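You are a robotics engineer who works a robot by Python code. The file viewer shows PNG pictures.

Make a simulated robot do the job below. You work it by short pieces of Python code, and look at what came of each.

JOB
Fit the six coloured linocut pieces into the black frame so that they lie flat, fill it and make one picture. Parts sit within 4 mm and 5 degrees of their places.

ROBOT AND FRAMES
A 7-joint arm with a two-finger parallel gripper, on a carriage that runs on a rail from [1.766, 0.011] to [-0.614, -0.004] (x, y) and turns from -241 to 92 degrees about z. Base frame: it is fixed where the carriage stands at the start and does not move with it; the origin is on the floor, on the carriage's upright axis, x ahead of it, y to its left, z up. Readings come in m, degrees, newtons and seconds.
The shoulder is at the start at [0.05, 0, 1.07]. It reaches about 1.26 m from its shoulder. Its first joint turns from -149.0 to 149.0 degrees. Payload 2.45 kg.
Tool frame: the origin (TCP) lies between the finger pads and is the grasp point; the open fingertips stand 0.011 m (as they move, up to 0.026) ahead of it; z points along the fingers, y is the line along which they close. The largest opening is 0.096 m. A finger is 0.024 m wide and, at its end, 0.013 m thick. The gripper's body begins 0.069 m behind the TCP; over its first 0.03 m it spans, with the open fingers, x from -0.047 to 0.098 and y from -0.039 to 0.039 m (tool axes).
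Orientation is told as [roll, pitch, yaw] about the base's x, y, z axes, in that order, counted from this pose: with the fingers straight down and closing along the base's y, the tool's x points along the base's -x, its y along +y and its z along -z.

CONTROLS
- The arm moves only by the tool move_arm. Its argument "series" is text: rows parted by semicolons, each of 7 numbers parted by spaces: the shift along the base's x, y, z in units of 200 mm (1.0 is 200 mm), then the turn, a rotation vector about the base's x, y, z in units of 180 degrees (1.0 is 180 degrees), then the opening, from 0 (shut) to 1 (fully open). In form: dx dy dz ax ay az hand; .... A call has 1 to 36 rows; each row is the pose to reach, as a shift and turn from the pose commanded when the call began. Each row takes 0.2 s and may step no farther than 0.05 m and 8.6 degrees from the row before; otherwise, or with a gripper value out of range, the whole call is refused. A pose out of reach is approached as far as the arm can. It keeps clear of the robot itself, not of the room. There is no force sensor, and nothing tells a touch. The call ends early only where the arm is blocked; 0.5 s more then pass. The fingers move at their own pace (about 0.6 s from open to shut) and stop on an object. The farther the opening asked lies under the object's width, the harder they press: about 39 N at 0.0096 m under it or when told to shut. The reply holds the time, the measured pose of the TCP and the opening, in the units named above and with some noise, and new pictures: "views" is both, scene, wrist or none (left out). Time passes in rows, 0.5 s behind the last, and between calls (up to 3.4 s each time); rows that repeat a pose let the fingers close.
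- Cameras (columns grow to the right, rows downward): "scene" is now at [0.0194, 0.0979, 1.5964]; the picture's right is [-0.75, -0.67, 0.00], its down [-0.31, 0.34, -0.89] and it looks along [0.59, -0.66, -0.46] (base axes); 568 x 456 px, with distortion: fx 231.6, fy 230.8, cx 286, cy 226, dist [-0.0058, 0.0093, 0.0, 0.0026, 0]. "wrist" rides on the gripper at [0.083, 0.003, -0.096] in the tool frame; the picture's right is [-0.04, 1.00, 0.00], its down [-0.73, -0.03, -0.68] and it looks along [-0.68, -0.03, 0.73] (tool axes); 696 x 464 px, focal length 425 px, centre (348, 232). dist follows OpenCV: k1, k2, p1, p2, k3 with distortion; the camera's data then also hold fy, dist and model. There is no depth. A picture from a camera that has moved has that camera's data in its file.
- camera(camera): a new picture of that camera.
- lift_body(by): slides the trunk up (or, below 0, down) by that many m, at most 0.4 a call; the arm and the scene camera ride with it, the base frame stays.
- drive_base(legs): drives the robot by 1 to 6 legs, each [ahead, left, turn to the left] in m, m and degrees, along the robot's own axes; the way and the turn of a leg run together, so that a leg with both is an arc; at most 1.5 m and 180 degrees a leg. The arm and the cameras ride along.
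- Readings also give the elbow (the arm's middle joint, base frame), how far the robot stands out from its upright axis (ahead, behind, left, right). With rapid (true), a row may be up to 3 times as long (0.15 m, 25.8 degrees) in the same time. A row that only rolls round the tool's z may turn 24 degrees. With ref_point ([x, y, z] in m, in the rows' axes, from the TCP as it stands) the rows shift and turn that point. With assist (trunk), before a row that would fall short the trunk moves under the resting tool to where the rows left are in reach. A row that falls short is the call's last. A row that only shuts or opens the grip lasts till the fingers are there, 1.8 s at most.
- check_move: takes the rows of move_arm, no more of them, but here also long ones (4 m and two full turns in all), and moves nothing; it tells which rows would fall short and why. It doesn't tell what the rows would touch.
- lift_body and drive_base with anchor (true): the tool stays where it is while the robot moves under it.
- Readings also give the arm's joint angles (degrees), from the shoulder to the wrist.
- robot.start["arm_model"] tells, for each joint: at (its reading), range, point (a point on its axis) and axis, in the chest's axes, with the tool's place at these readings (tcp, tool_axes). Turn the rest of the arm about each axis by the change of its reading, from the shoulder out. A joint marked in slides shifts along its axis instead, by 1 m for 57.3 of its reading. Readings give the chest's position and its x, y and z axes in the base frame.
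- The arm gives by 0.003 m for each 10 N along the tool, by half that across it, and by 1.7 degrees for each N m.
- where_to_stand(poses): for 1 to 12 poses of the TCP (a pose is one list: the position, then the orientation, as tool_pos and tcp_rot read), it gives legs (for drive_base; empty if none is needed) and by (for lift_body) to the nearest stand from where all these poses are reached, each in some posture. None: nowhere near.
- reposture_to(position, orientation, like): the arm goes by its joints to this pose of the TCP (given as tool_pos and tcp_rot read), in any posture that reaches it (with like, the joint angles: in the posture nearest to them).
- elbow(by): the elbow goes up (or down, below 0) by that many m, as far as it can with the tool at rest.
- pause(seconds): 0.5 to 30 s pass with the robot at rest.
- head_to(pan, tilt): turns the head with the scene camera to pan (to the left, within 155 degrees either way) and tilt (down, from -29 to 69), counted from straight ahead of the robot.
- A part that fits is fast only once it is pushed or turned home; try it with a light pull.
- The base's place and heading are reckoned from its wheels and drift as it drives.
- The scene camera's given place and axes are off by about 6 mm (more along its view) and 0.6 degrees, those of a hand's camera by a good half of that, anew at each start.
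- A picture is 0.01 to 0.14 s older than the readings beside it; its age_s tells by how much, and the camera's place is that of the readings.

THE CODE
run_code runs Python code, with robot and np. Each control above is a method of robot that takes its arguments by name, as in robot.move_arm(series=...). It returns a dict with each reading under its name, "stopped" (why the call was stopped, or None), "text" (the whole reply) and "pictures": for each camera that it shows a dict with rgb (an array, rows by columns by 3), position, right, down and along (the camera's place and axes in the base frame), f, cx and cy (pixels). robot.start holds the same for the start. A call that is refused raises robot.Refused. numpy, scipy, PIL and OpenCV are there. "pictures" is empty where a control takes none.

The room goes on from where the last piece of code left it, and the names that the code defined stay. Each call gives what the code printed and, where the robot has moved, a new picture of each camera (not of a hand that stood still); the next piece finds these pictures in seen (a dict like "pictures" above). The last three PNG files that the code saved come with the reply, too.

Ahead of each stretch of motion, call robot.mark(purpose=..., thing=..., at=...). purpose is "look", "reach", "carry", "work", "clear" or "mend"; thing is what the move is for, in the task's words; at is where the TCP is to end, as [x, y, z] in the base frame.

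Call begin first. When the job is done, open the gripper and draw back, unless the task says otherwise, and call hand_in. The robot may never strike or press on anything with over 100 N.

Request:
begin()

```text
The code runs in /workdir/runs/start0.
t: 0.0
tool_pos: [0.6047, -0.4629, 1.1439]
tcp_rot: [0.0, 0.1, -0.1]
gripper_width: 0.0961
joint angles: [39.9, 111.9, 9.1, 9.1, 0.0, -111.9, -39.9]
elbow: [0.5332, -0.4049, 1.3238]
trunk travel left (down, up): [-0.575, 0.135]
robot x, y, heading: [-0.0065, -0.0005, -0.1]
stands out: [1.976, 0.825, 0.259, 0.533]
chest position: [-0.0004, -0.0008, 1.0699]
chest axes: [[1.0, 0.0, 0.0], [0.0, 1.0, 0.0], [0.0, 0.0, 1.0]]
head pan, tilt: [-48.3, 27.4]
at 0 s; pictures: scene, wrist
```

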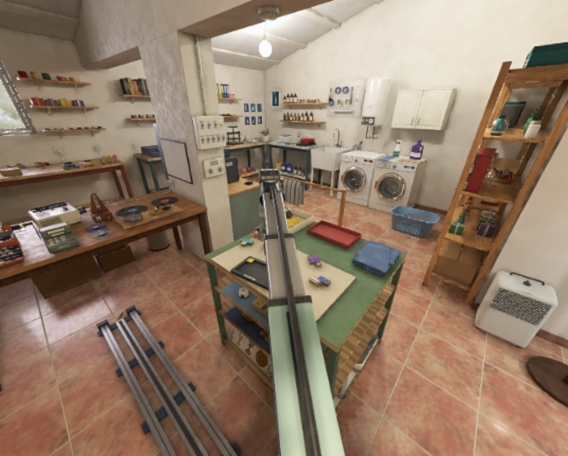

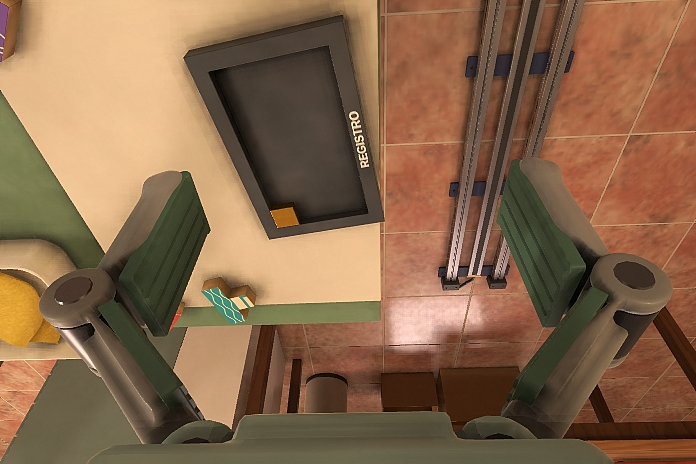

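```python
import numpy as np, cv2
from PIL import Image
s=robot.start
for k,v in s.items():
    if k!='pictures': print(k,':',v)
for n,p in s['pictures'].items():
    print(n,{k:v for k,v in p.items() if k!='rgb'})
im=s['pictures']['scene']['rgb']
Image.fromarray(im[190:350,190:420]).resize((230*5,160*5),Image.BICUBIC).save('a.png')
Image.fromarray(s['pictures']['wrist']['rgb']).resize((696*2,464*2),Image.BICUBIC).save('b.png')
```

```text
stopped : None
text : t: 0.0
tool_pos: [0.6047, -0.4629, 1.1439]
tcp_rot: [0.0, 0.1, -0.1]
gripper_width: 0.0961
joint angles: [39.9, 111.9, 9.1, 9.1, 0.0, -111.9, -39.9]
elbow: [0.5332, -0.4049, 1.3238]
trunk travel left (down, up): [-0.575, 0.135]
robot x, y, heading: [-0.0065, -0.0005, -0.1]
stands out: [1.976, 0.825, 0.259, 0.533]
chest position: [-0.0004, -0.0008, 1.0699]
chest axes: [[1.0, 0.0, 0.0], [0.0, 1.0, 0.0], [0.0, 0.0, 1.0]]
head pan, tilt: [-48.3, 27.4]
t : 0.0
tool_pos : [0.6047, -0.4629, 1.1439]
tcp_rot : [0.0, 0.1, -0.1]
gripper_width : 0.0961
joint angles : [39.9, 111.9, 9.1, 9.1, 0.0, -111.9, -39.9]
elbow : [0.5332, -0.4049, 1.3238]
trunk travel left (down, up) : [-0.575, 0.135]
robot x, y, heading : [-0.0065, -0.0005, -0.1]
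stands out : [1.976, 0.825, 0.259, 0.533]
chest position : [-0.0004, -0.0008, 1.0699]
chest axes : [[1.0, 0.0, 0.0], [0.0, 1.0, 0.0], [0.0, 0.0, 1.0]]
head pan, tilt : [-48.3, 27.4]
arm_model : {'at': [39.89, 111.92, 9.13, 9.13, 0.0, -111.92, -39.88], 'range': [[-147.0, 147.0], [38.0, 138.0], [0.0, 17.0], [0.0, 17.0], [-164.0, 164.0], [-115.0, 115.0], [-172.0, 172.0]], 'point': [[0.05, 0.0, -0.13], [0.05, 0.0, 0.0], [0.4054, -0.297, 0.1864], [0.533, -0.4037, 0.2533], [0.533, -0.4037, 0.2533], [0.6042, -0.4632, 0.2907], [0.6042, -0.4632, 0.2257]], 'axis': [[0.0, 0.0, -1.0], [-0.6413, -0.7673, 0.0], [0.7118, -0.5949, 0.3733], [0.7118, -0.5949, 0.3733], [0.7118, -0.5949, 0.3733], [-0.6413, -0.7673, 0.0], [0.0, 0.0, -1.0]], 'slides': [False, False, True, True, False, False, False], 'tcp': [0.6042, -0.4632, 0.0741], 'tool_axes': [[-1.0, 0.0001, 0.0], [0.0001, 1.0, 0.0], [0.0, 0.0, -1.0]]}
scene {'position': array([0.0194, 0.0979, 1.5964]), 'right': array([-0.7462, -0.6657,  0.    ]), 'down': array([-0.3066,  0.3436, -0.8877]), 'along': array([ 0.591 , -0.6624, -0.4605]), 'f': 231.6, 'cx': 286.0, 'cy': 226.0, 'fy': 230.8, 'dist': array([-0.0058,  0.0093,  0.    ,  0.0026,  0.    ]), 'model': 'radial', 'age_s': 0.037}
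wrist {'position': array([ 0.5222, -0.4597,  1.2409]), 'right': array([4.000e-02, 9.992e-01, 5.000e-04]), 'down': array([ 0.7343, -0.0297,  0.6782]), 'along': array([ 0.6777, -0.0267, -0.7349]), 'f': 424.6, 'cx': 348.0, 'cy': 232.0, 'age_s': 0.047}
at 0 s; pictures: a.png, b.png
```

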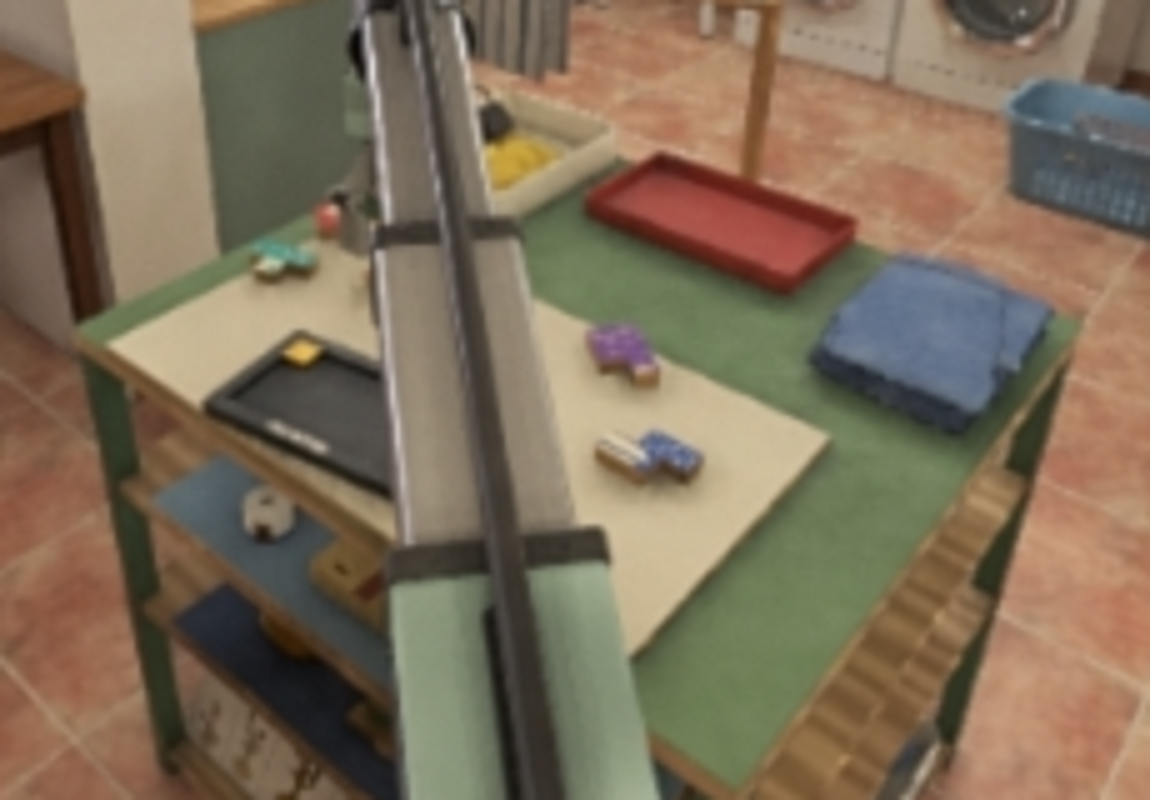

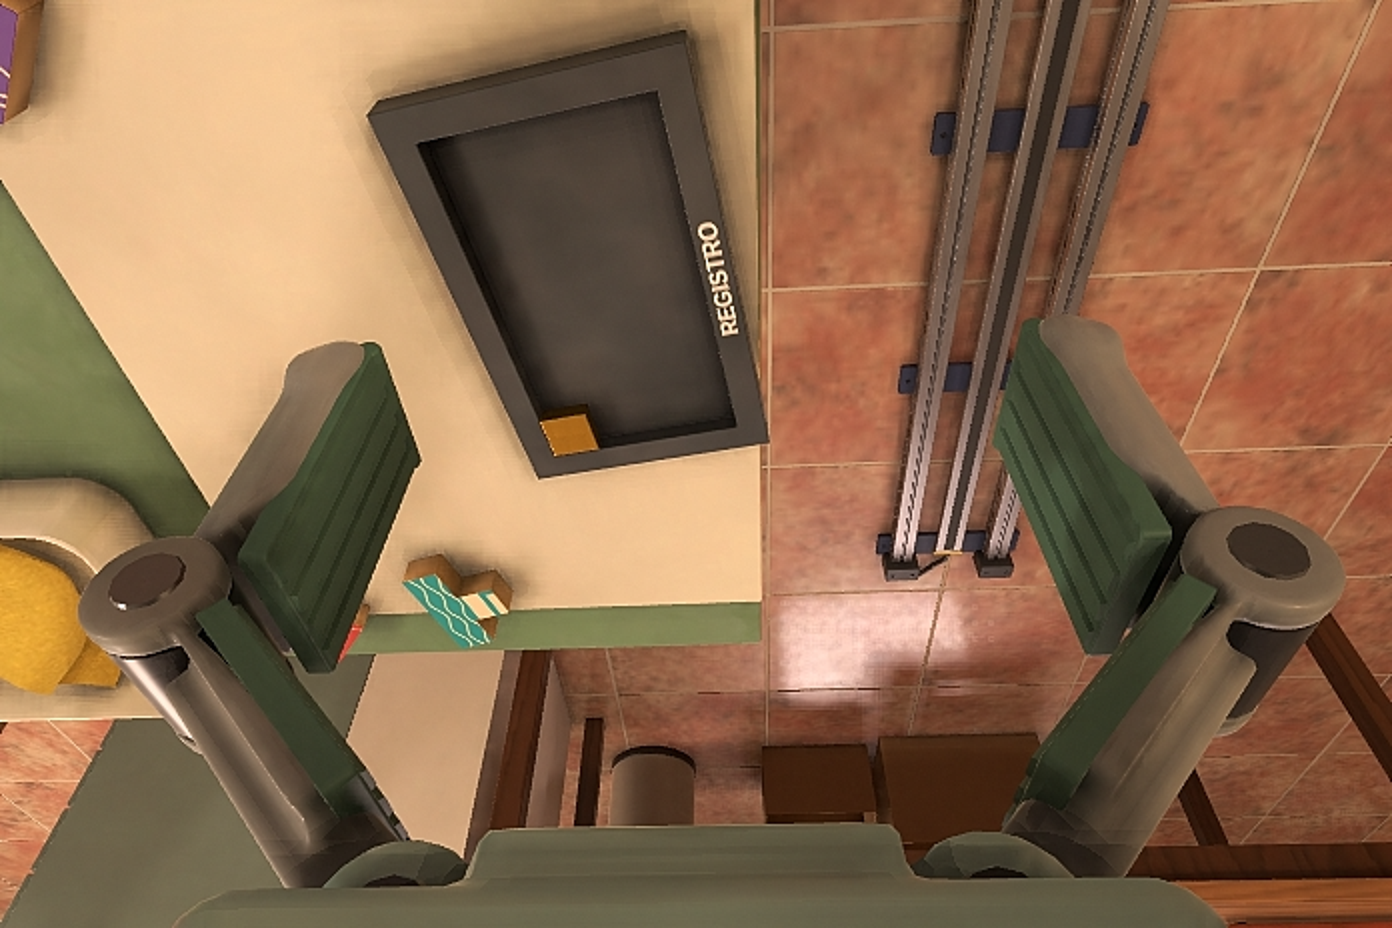

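```python
def ray(p,u,v):
    fx=p['f']; fy=p.get('fy',fx)
    if 'dist' in p and p['dist'] is not None:
        K=np.array([[fx,0,p['cx']],[0,fy,p['cy']],[0,0,1.]])
        xy=cv2.undistortPoints(np.array([[[u,v]]],float),K,np.array(p['dist'],float))[0,0]
    else: xy=np.array([(u-p['cx'])/fx,(v-p['cy'])/fy])
    d=np.array(p['right'])*xy[0]+np.array(p['down'])*xy[1]+np.array(p['along'])
    return np.array(p['position'],float),d/np.linalg.norm(d)
def onz(p,u,v,z):
    o,d=ray(p,u,v); return o+d*(z-o[2])/d[2]
def proj(p,X):
    X=np.atleast_2d(np.array(X,float))-np.array(p['position'])
    R=np.array([p['right'],p['down'],p['along']],float)
    c=X@R.T; x=c[:,0]/c[:,2]; y=c[:,1]/c[:,2]
    if 'dist' in p:
        k1,k2,p1,p2,k3=p['dist']; r2=x*x+y*y; g=1+k1*r2+k2*r2*r2+k3*r2**3
        x,y=x*g+2*p1*x*y+p2*(r2+2*x*x), y*g+p1*(r2+2*y*y)+2*p2*x*y
    return np.c_[p['cx']+p['f']*x,p['cy']+p.get('fy',p['f'])*y]
def tri(obs):
    A=np.zeros((3,3));b=np.zeros(3)
    for p,u,v in obs:
        o,d=ray(p,u,v);M=np.eye(3)-np.outer(d,d);A+=M;b+=M@o
    X=np.linalg.solve(A,b)
    return X,[np.round(proj(p,X)[0]-[u,v],1) for p,u,v in obs]
S0=s['pictures']['scene'];W0=s['pictures']['wrist']
def sc(x,y): return (190+(x+.5)/5-.5,190+(y+.5)/5-.5)
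print('yellow',tri([(S0,*sc(303,348)),(W0,284,217)]))
print('frame c',tri([(S0,*sc(207,404)),(W0,384,221)]))
print('frame c2',tri([(S0,*sc(300,330)),(W0,270,238)]))
print('table corner',tri([(S0,*sc(75,330)),(W0,380,320)]))
print('teal',tri([(S0,*sc(283,255)),(W0,224,304)]))
for z in [0.8,0.85]:
  for n,q in dict(purple=(620,345),blue=(655,452),teal=(283,255),red=(328,215),matc=(830,440),matc2=(108,345),tc=(740,795),tc2=(1085,320)).items():
    print(z,n,onz(S0,*sc(*q),z).round(3))
```

```text
yellow (array([ 0.85945126, -0.55061372,  0.84763997]), [array([0.3, 0.2]), array([0.7, 1.6])])
frame c (array([ 0.87511524, -0.42866067,  0.83714861]), [array([-0.2, -0.3]), array([-0.3, -1.4])])
frame c2 (array([ 0.89591698, -0.57512659,  0.84329921]), [array([0.1, 0. ]), array([0.1, 0.3])])
table corner (array([ 1.13636708, -0.42843919,  0.80566245]), [array([0.2, 0.4]), array([0.1, 1.4])])
teal (array([ 1.03834485, -0.66974504,  0.84022061]), [array([0.3, 0.4]), array([0.2, 2.2])])
0.8 purple [ 0.643 -0.844  0.8  ]
0.8 blue [ 0.506 -0.714  0.8  ]
0.8 teal [ 1.098 -0.713  0.8  ]
0.8 red [ 1.137 -0.826  0.8  ]
0.8 matc [ 0.381 -0.851  0.8  ]
0.8 matc2 [ 1.092 -0.443  0.8  ]
0.8 tc [ 0.244 -0.438  0.8  ]
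0.8 tc2 [ 0.254 -1.262  0.8  ]
0.85 purple [ 0.604 -0.785  0.85 ]
0.85 blue [ 0.475 -0.663  0.85 ]
0.85 teal [ 1.031 -0.662  0.85 ]
0.85 red [ 1.066 -0.768  0.85 ]
0.85 matc [ 0.358 -0.792  0.85 ]
0.85 matc2 [ 1.025 -0.409  0.85 ]
0.85 tc [ 0.23  -0.405  0.85 ]
0.85 tc2 [ 0.24  -1.176  0.85 ]
at 0 s; pictures: none, as the robot has not moved
```

```python
from scipy.spatial.transform import Rotation as Rot, Slerp
R0=np.diag([-1.,1,-1])
def Rof(rpy): return Rot.from_euler('xyz',rpy,degrees=True).as_matrix()@R0
def rpyof(R): return Rot.from_matrix(R@R0.T).as_euler('xyz',degrees=True)
last=dict(s); LOG=[]
def state():
    return np.array(last['tool_pos'],float),Rof(last['tcp_rot'])
def fmt(rows): return '; '.join(' '.join('%.5f'%v for v in r) for r in rows)
def rows_for(way,hand0,step=0.04,rstep=7.5,p0=None,Rs=None,ease=True):
    # way: list of (pos, rpy, hand[, step]); rows relative to the present pose
    if p0 is None: p0,Rs=state()
    rows=[];p=p0.copy();R=Rs.copy();h=hand0;acc=Rot.identity()
    for w in way:
        q=np.array(w[0],float);Q=Rof(w[1]);hh=w[2];st=w[3] if len(w)>3 else step
        rv=Rot.from_matrix(Q@R.T).as_rotvec()
        n=max(1,int(np.ceil(max(np.linalg.norm(q-p)/st,np.degrees(np.linalg.norm(rv))/rstep)-1e-9)))
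        for i in range(1,n+1):
            t=i/n
            Ri=Rot.from_rotvec(rv*t).as_matrix()@R
            r=Rot.from_matrix(Ri@Rs.T).as_rotvec()/np.pi
            rows.append(list((p+(q-p)*t-p0)/0.2)+list(r)+[h+(hh-h)*t])
        p,R,h=q,Q,hh
    return rows
HAND=[1.0]
def show(r):
    print({k:r[k] for k in ['t','tool_pos','tcp_rot','gripper_width','joint angles','stopped']})
def go(way,views='both',**kw):
    global last
    rows=rows_for(way,HAND[0],**kw)
    r=robot.move_arm(series=fmt(rows),views=views); last=r; HAND[0]=way[-1][2]; LOG.append(r); show(r); return r
def chk(way,**kw):
    print(robot.check_move(series=fmt(rows_for(way,HAND[0],**kw)))['text'])
tgt=[0.385,-0.72,1.09]
chk([(tgt,[0,0,0],1.0)])
robot.mark(purpose='look',thing='the six linocut pieces',at=tgt)
r=go([(tgt,[0,0,0],1.0)])
W1=r['pictures']['wrist'];S1=r['pictures']['scene']
Image.fromarray(S1['rgb'][190:350,190:420]).resize((230*5,160*5),Image.BICUBIC).save('a.png')
Image.fromarray(W1['rgb']).resize((696*2,464*2),Image.BICUBIC).save('b.png')
```

```text
every row is in reach
{'t': 2.4, 'tool_pos': [0.3843, -0.7217, 1.0907], 'tcp_rot': [0.1, 0.0, -0.1], 'gripper_width': 0.0961, 'joint angles': [65.2, 106.6, 10.6, 10.6, 0.2, -106.7, -65.2], 'stopped': None}
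at 2 s; pictures: scene, wrist, a.png, b.png
```

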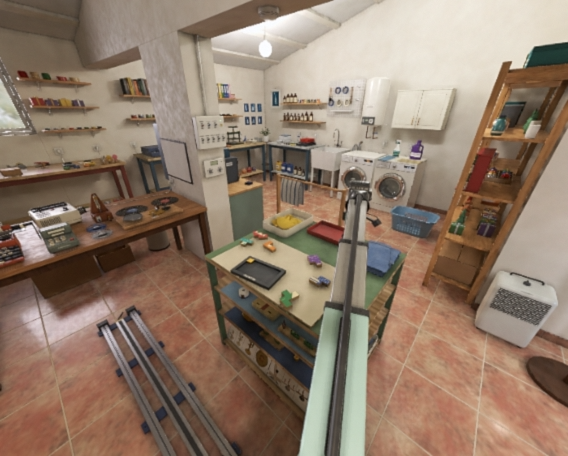

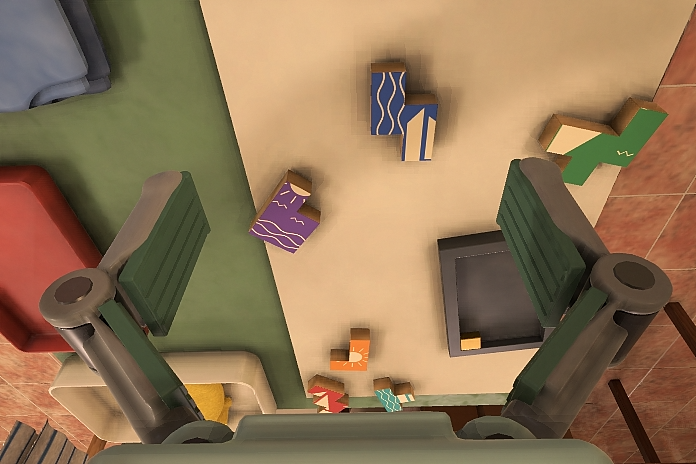

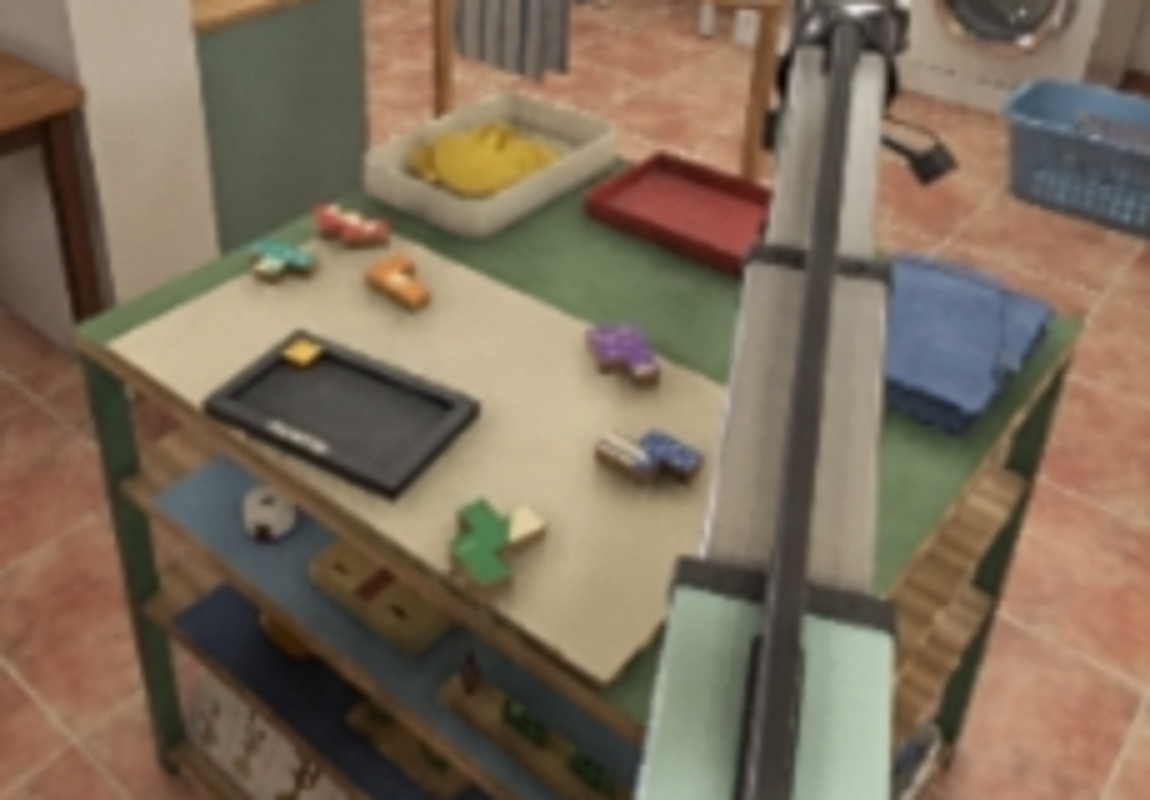

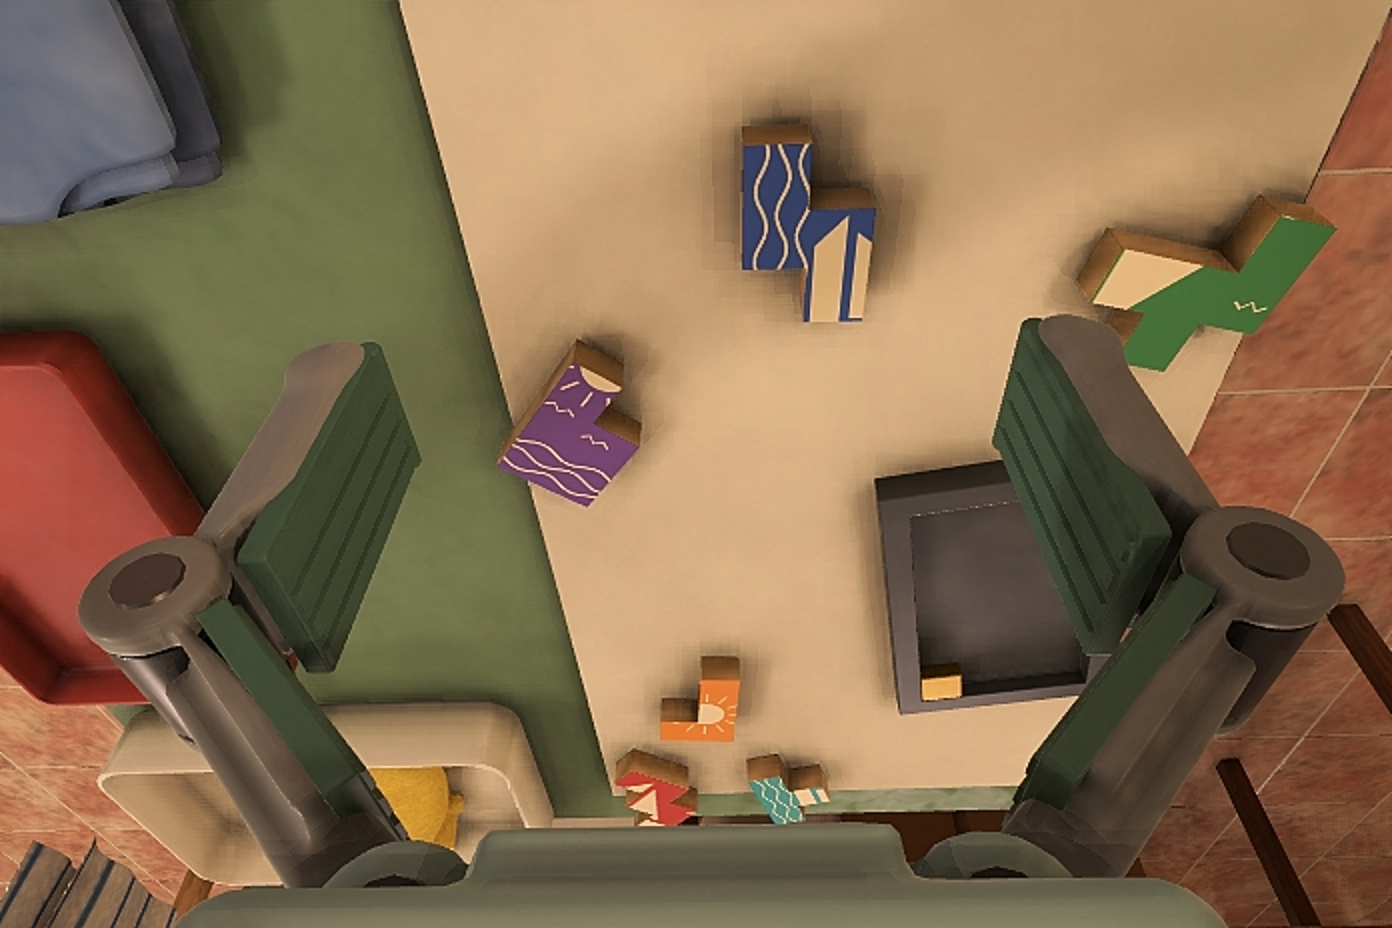

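```python
def topview(p,z,x0,x1,y0,y1,res=0.0005):
    xs=np.arange(x0,x1,res);ys=np.arange(y1,y0,-res)
    X,Y=np.meshgrid(xs,ys)
    uv=proj(p,np.c_[X.ravel(),Y.ravel(),np.full(X.size,z)]).reshape(*X.shape,2).astype(np.float32)
    im=cv2.remap(p['rgb'],uv[...,0],uv[...,1],cv2.INTER_CUBIC)
    return im
def grid(im,x0,y1,res,g=0.05):
    im=im.copy();H,W=im.shape[:2]
    for x in np.arange(np.ceil(x0/g)*g,x0+W*res,g):
        c=int(round((x-x0)/res));cv2.line(im,(c,0),(c,8),(0,0,255),1);cv2.putText(im,'%.2f'%x,(c-14,20),0,0.4,(0,0,255),1)
    for y in np.arange(np.floor(y1/g)*g,y1-H*res,-g):
        c=int(round((y1-y)/res));cv2.line(im,(0,c),(8,c),(0,0,255),1);cv2.putText(im,'%.2f'%y,(10,c+4),0,0.4,(0,0,255),1)
    return im
def h(x,y): return ((x+.5)/2-.5,(y+.5)/2-.5)
print(tri([(W0,*h(368,115)),(W1,*h(876,500))]))
print(tri([(W0,*h(540,478)),(W1,*h(901,714))]))
print(tri([(W0,*h(418,145)),(W1,*h(911,516))]))
print(tri([(W0,*h(555,455)),(W1,*h(924,702))]))
Image.fromarray(grid(topview(W1,0.843,0.4,1.15,-0.88,-0.36),0.4,-0.36,0.0005)).save('a.png')
Image.fromarray(grid(topview(W0,0.843,0.4,1.15,-0.88,-0.36),0.4,-0.36,0.0005)).save('b.png')
P=[[0.48,-0.66,0.84,0,0,0],[0.61,-0.79,0.84,0,0,0],[0.53,-0.47,0.84,0,0,0],[1.06,-0.78,0.84,0,0,0],[1.04,-0.66,0.84,0,0,0],[0.7,-0.45,0.84,0,0,0],[0.86,-0.45,0.84,0,0,0]]
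print(robot.where_to_stand(poses=P)['text'])
```

```text
(array([ 0.66873692, -0.62295373,  0.82688145]), [array([ 0.3, -0.5]), array([-0.3,  0.3])])
(array([ 0.90901526, -0.57918142,  0.82906794]), [array([ 0.4, -0.6]), array([-0.3,  0.5])])
(array([ 0.68247608, -0.60125581,  0.82901937]), [array([ 0.9, -1.3]), array([-0.8,  1. ])])
(array([ 0.88552678, -0.5651049 ,  0.83296725]), [array([ 0.4, -0.5]), array([-0.3,  0.4])])
legs: [[0.5322, 0.0034, 0.0]]
by: 0.0
at 2 s; pictures: scene, wrist, a.png, b.png
```

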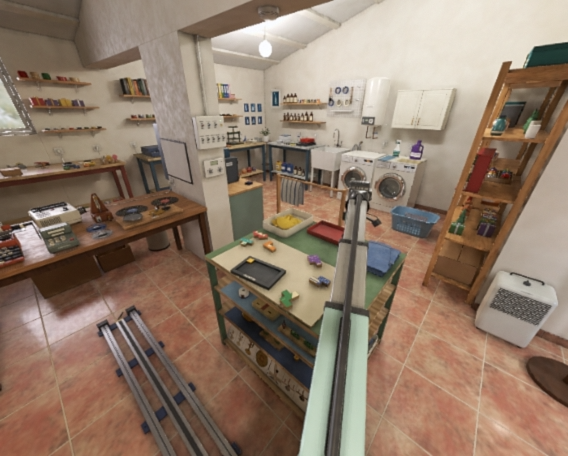

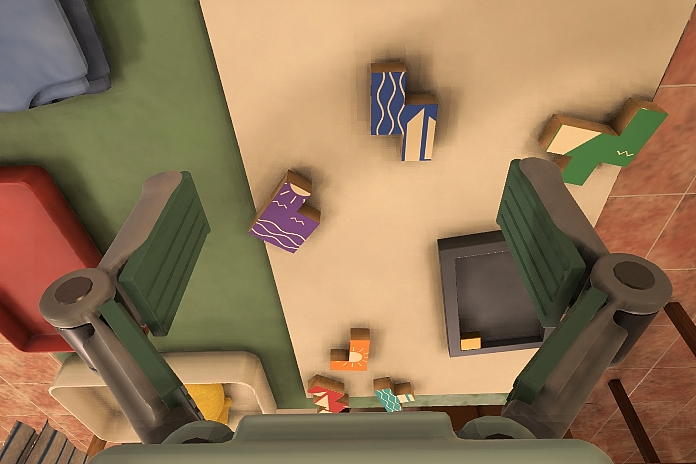

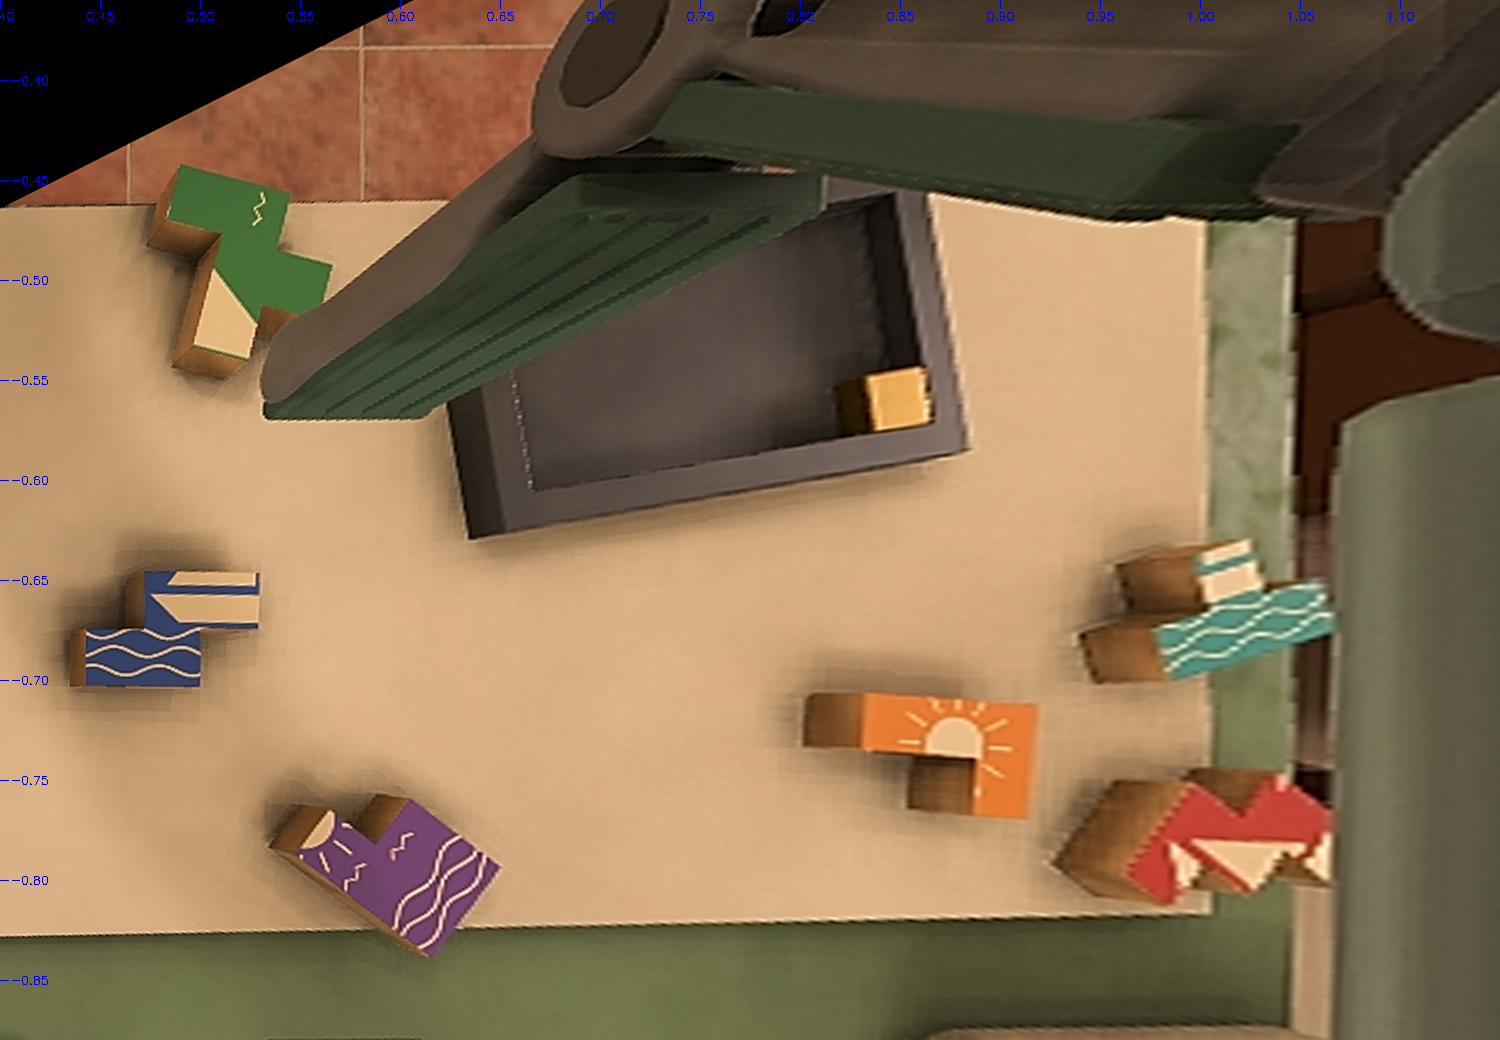

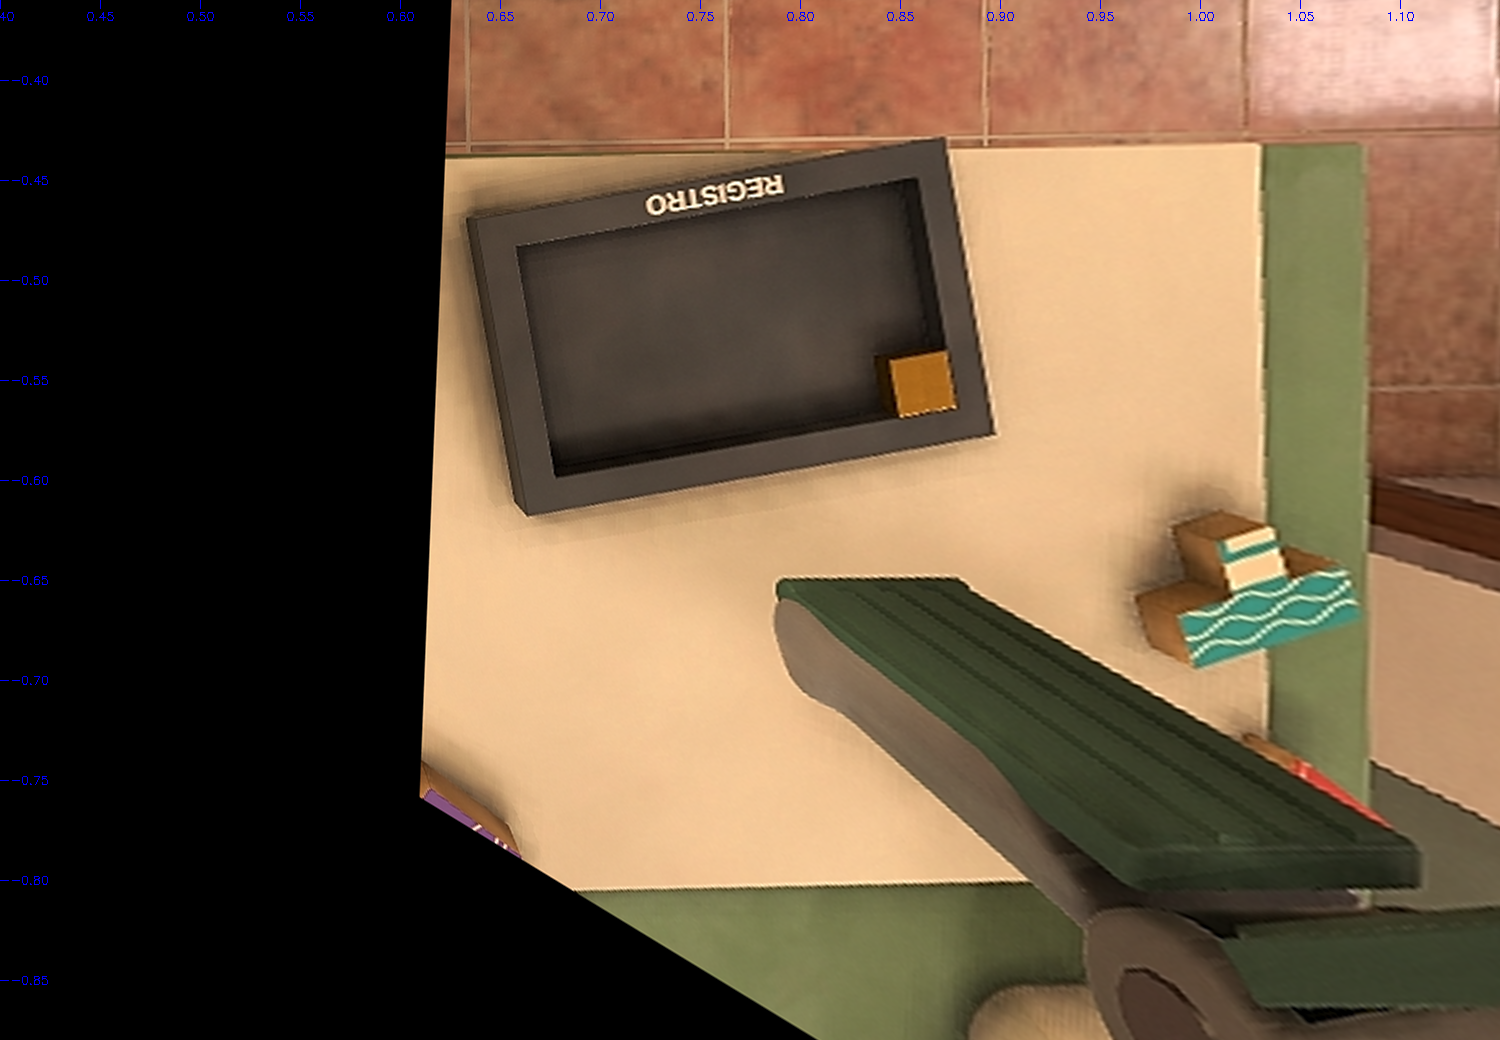

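```python
rs=[robot.camera(camera='wrist') for i in range(6)]
print(rs[0]['text'])
for r_ in rs:
    p=r_['pictures']['wrist']; print(r_.get('tool_pos'),r_.get('tcp_rot'),r_.get('joint angles'),p['position'],p['right'],p['along'])
avg=np.mean([r_['pictures']['wrist']['rgb'].astype(float) for r_ in rs],0)
print(np.std([r_['pictures']['wrist']['rgb'].astype(float) for r_ in rs],0).mean())
def crop(im,x0,y0,x1,y1,k,name):
    Image.fromarray(np.clip(im[y0:y1,x0:x1],0,255).astype(np.uint8)).resize(((x1-x0)*k,(y1-y0)*k),Image.BICUBIC).save(name)
crop(avg,340,40,480,180,8,'a.png')
crop(avg,520,80,690,200,8,'b.png')
crop(W0['rgb'],240,170,400,250,8,'c.png')
```

```text
taken
None None None [ 0.3016 -0.7165  1.1864] [0.0407 0.9991 0.0024] [ 0.6791 -0.026  -0.7335]
None None None [ 0.3016 -0.7165  1.1864] [0.0407 0.9991 0.0024] [ 0.6791 -0.026  -0.7335]
None None None [ 0.3016 -0.7165  1.1864] [0.0407 0.9991 0.0024] [ 0.6791 -0.026  -0.7335]
None None None [ 0.3016 -0.7165  1.1864] [0.0407 0.9991 0.0024] [ 0.6791 -0.026  -0.7335]
None None None [ 0.3016 -0.7165  1.1864] [0.0407 0.9991 0.0024] [ 0.6791 -0.026  -0.7335]
None None None [ 0.3016 -0.7165  1.1864] [0.0407 0.9991 0.0024] [ 0.6791 -0.026  -0.7335]
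4.618315252684762
at 2 s; pictures: a.png, b.png, c.png
```

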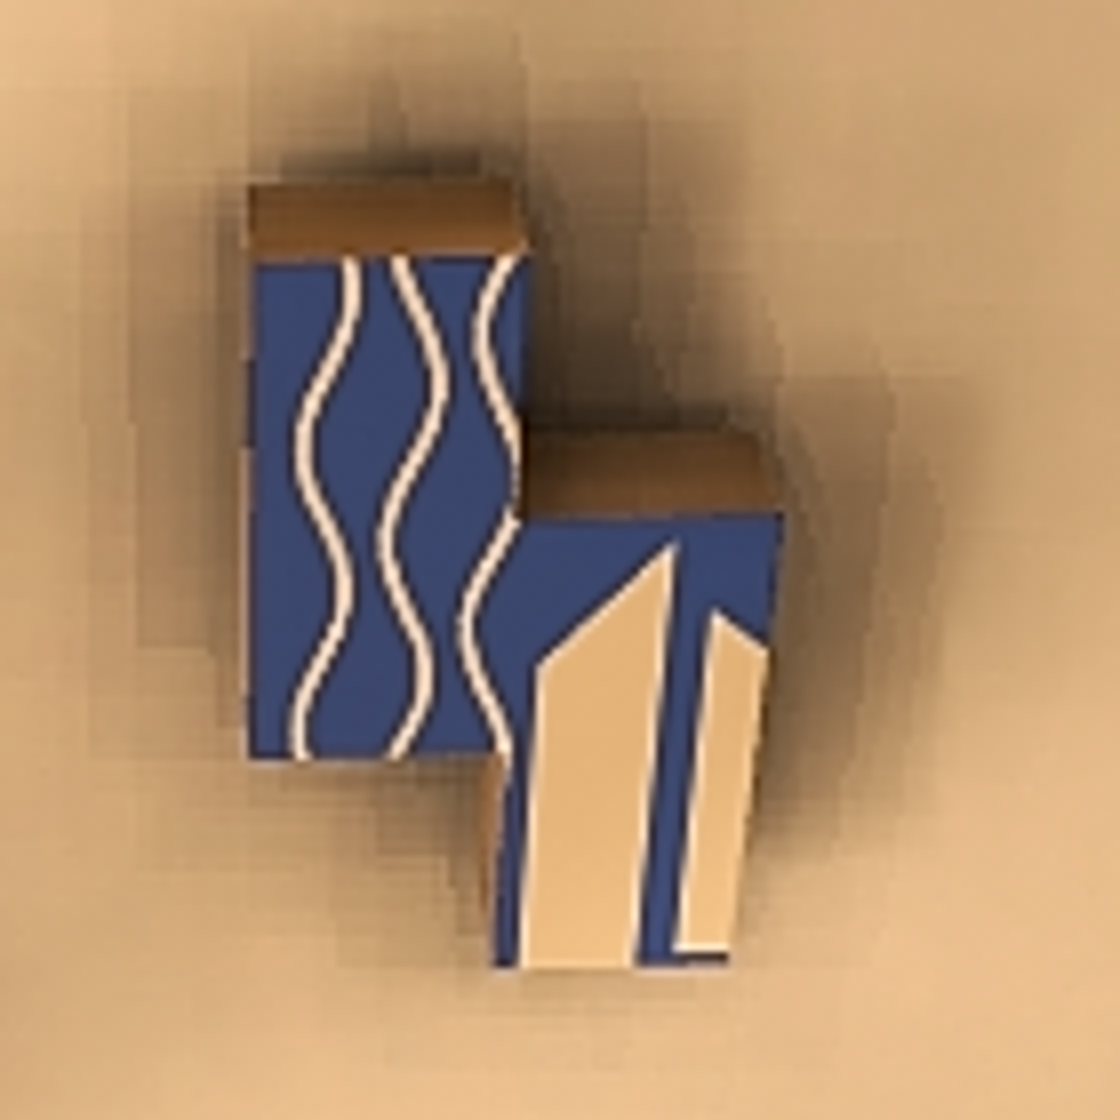

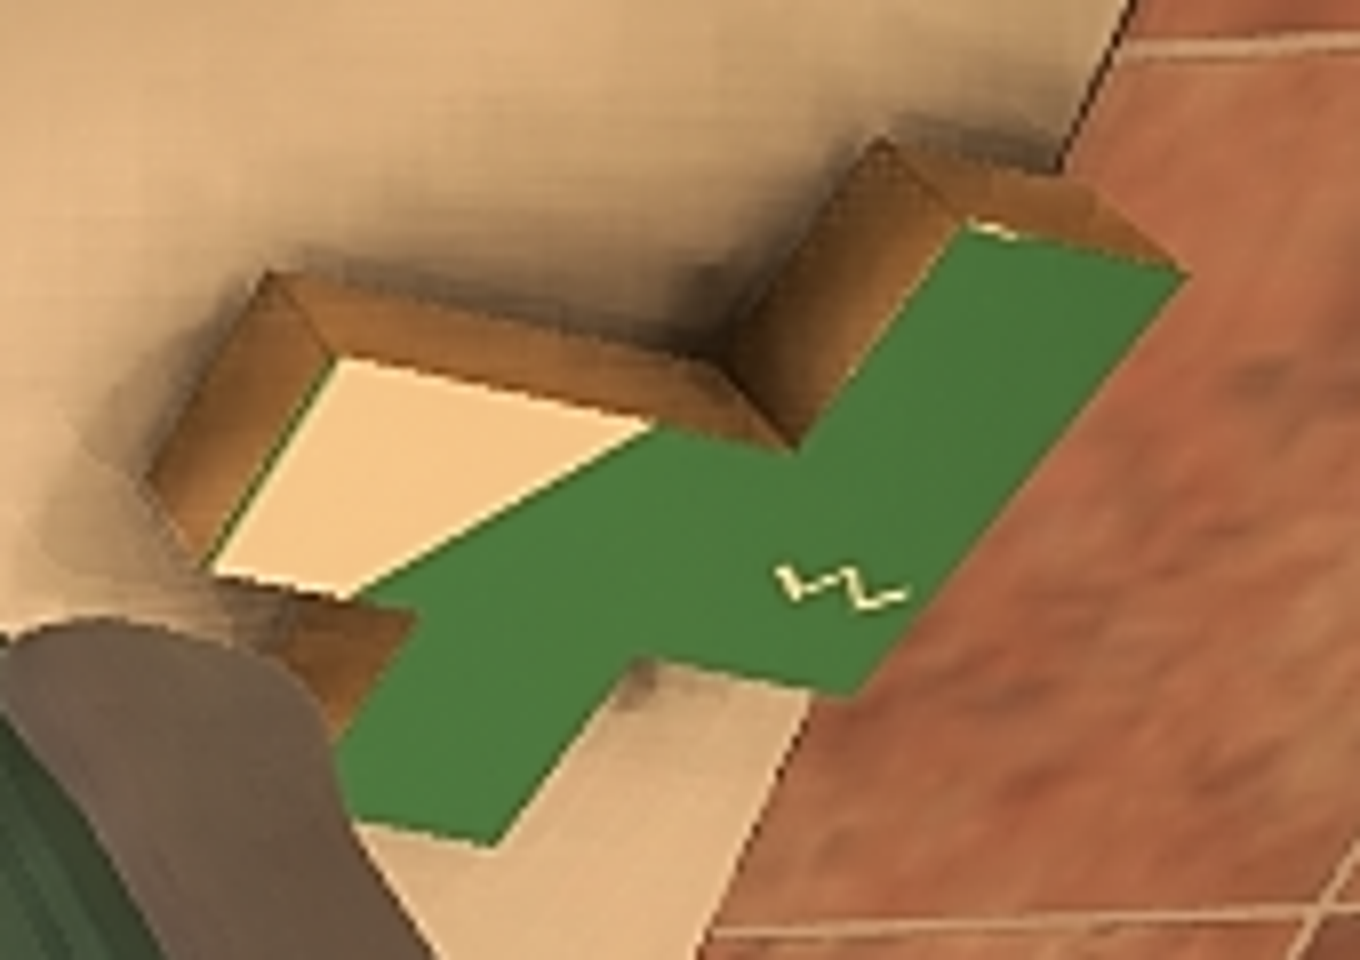

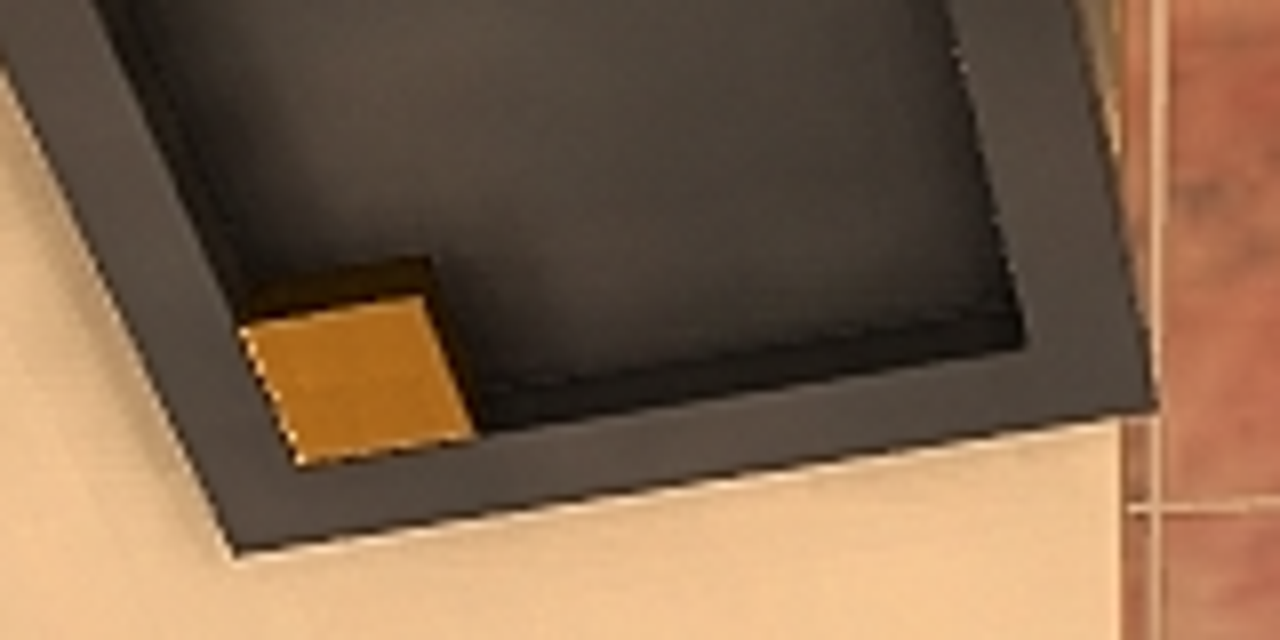

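```python
def avgpic(n=6,cam='wrist'):
    ps=[robot.camera(camera=cam)['pictures'][cam] for i in range(n)]
    p=dict(ps[0]); p['rgbf']=np.mean([q['rgb'].astype(np.float32) for q in ps],0); p['rgb']=np.clip(p['rgbf']+.5,0,255).astype(np.uint8)
    p['tp'],p['tR']=state(); p['gw']=last['gripper_width']; p['j']=last['joint angles']
    return p
V={}
V['v1']=avgpic()
W0['rgbf']=W0['rgb'].astype(np.float32);W0['tp']=np.array(s['tool_pos']);W0['tR']=Rof(s['tcp_rot']);V['v0']=W0
robot.mark(purpose='reach',thing='orange linocut piece',at=[0.835,-0.72,1.09])
r=robot.drive_base(legs=[[0.45,0,0]]); last=r; print(r['text'])
V['v2']=avgpic()
Image.fromarray(V['v2']['rgb']).resize((696*2,464*2),Image.BICUBIC).save('b.png')
Image.fromarray(grid(topview(V['v2'],0.835,0.75,1.15,-0.88,-0.42),0.75,-0.42,0.0005)).save('a.png')
```

```text
t: 5.5
tool_pos: [0.832, -0.7207, 1.0914]
tcp_rot: [0.0, 0.0, -0.5]
gripper_width: 0.0961
joint angles: [65.1, 106.6, 10.6, 10.6, 0.0, -106.6, -65.1]
elbow: [0.7948, -0.6349, 1.28]
trunk travel left (down, up): [-0.575, 0.135]
robot x, y, heading: [0.4505, 0.0026, -0.6]
stands out: [1.524, 1.279, 0.26, 0.791]
chest position: [0.4527, 0.0027, 1.0704]
chest axes: [[1.0, -0.0079, 0.0], [0.0079, 1.0, -0.0002], [0.0, 0.0002, 1.0]]
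head pan, tilt: [-48.3, 27.4]
at 5 s; pictures: scene, wrist, b.png, a.png
```

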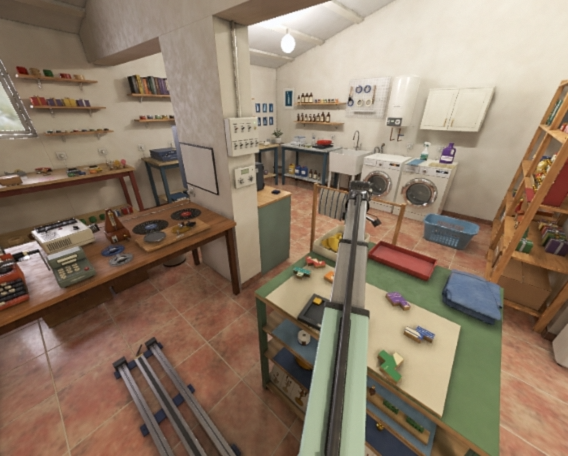

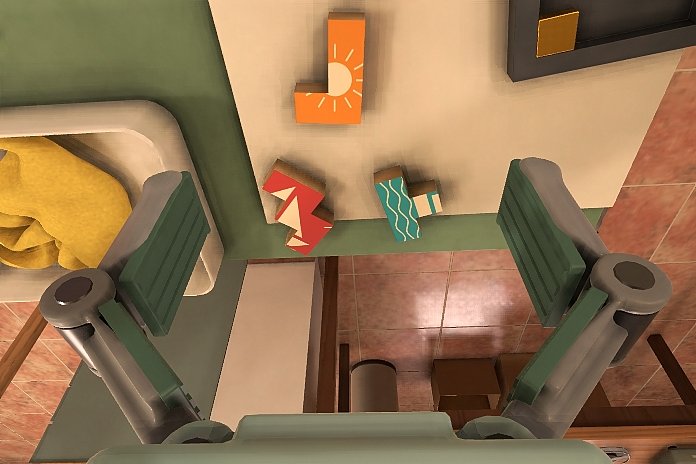

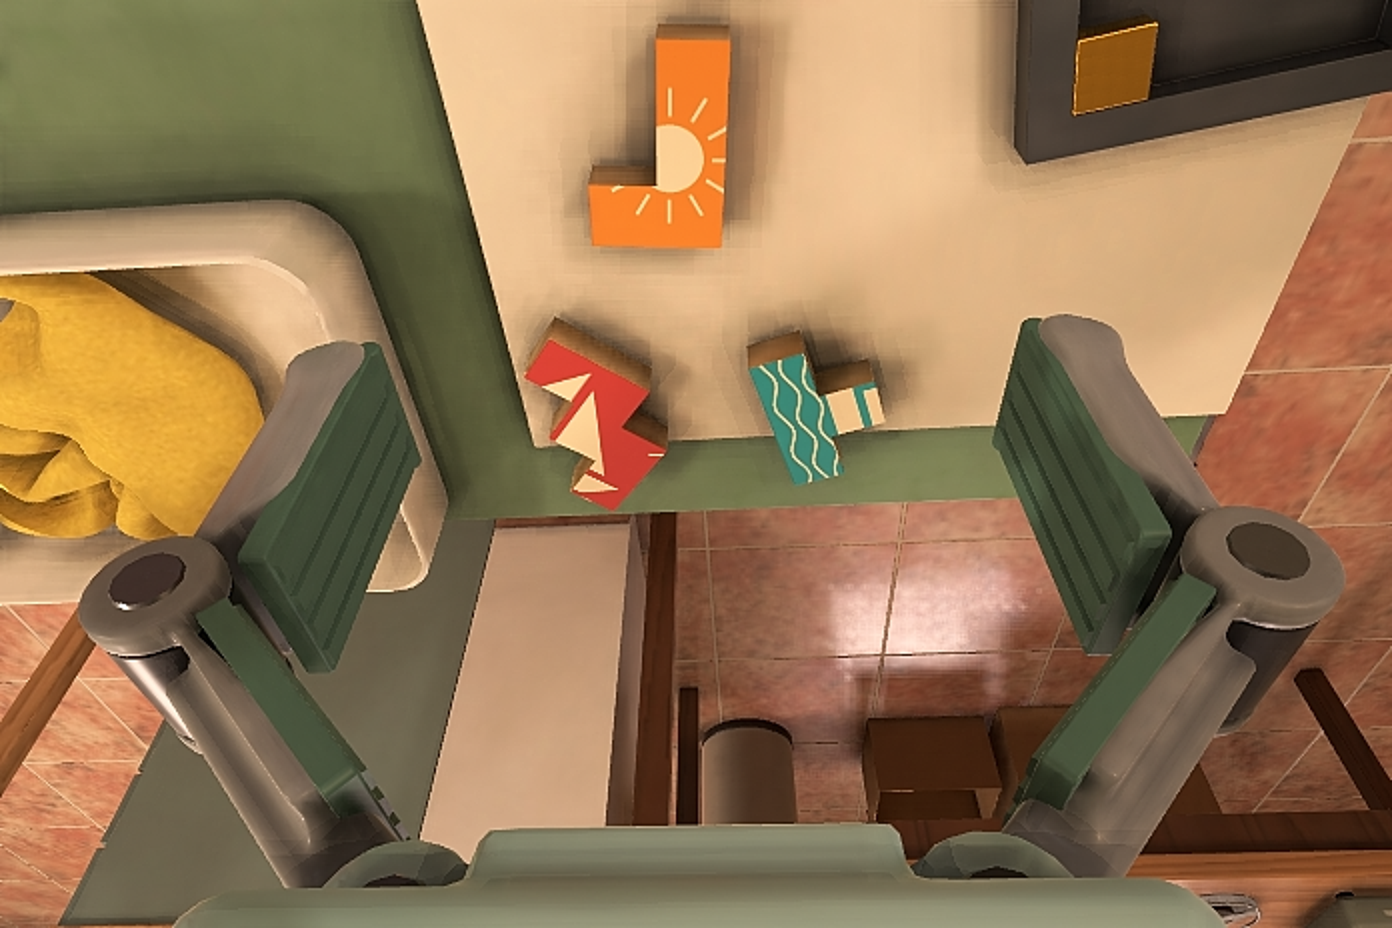

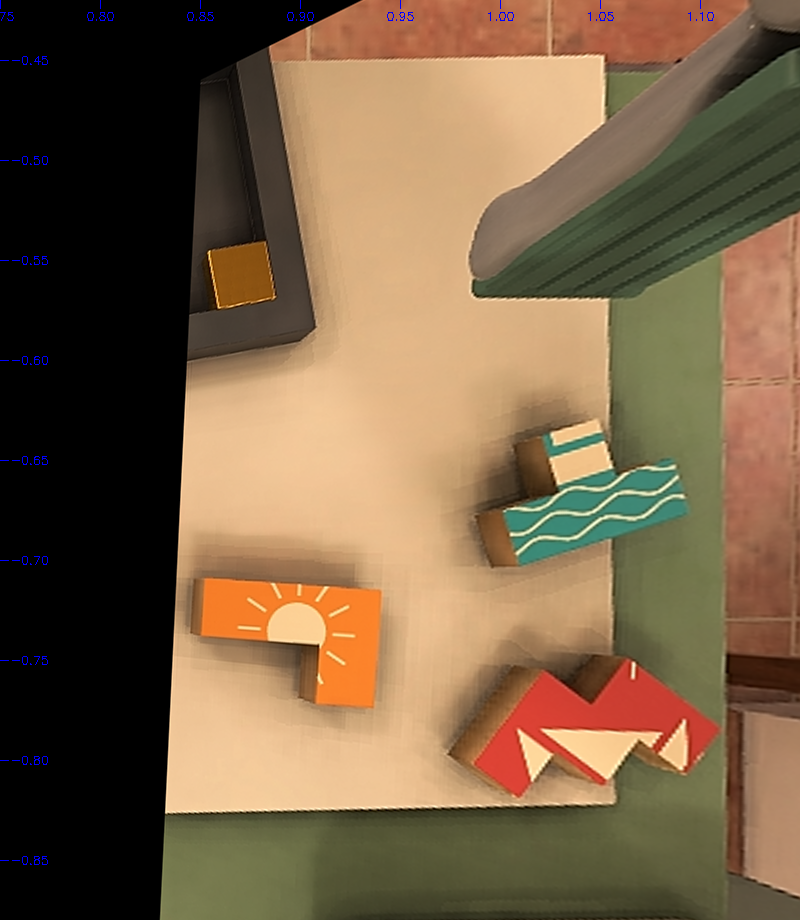

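```python
crop(V['v1']['rgbf'],130,160,230,260,11,'a.png')
crop(V['v2']['rgbf'],480,145,580,245,11,'b.png')
for k,p in V.items():
    Rc=np.array([p['right'],p['down'],p['along']]).T
    print(k,(p['tR'].T@(p['position']-p['tp'])).round(4),(p['tR'].T@Rc).round(4).T.tolist())
```

```text
v1 [ 0.0827  0.0052 -0.0957] [[-0.039, 0.9992, -0.0007], [-0.733, -0.029, -0.6798], [-0.6791, -0.0261, 0.7335]]
v0 [ 0.0827  0.0031 -0.0969] [[-0.0383, 0.9993, -0.0006], [-0.7332, -0.0284, -0.6795], [-0.679, -0.0255, 0.7337]]
v2 [ 0.083   0.0026 -0.0967] [[-0.0393, 0.9992, -0.0017], [-0.7336, -0.03, -0.679], [-0.6784, -0.0255, 0.7342]]
at 5 s; pictures: a.png, b.png
```

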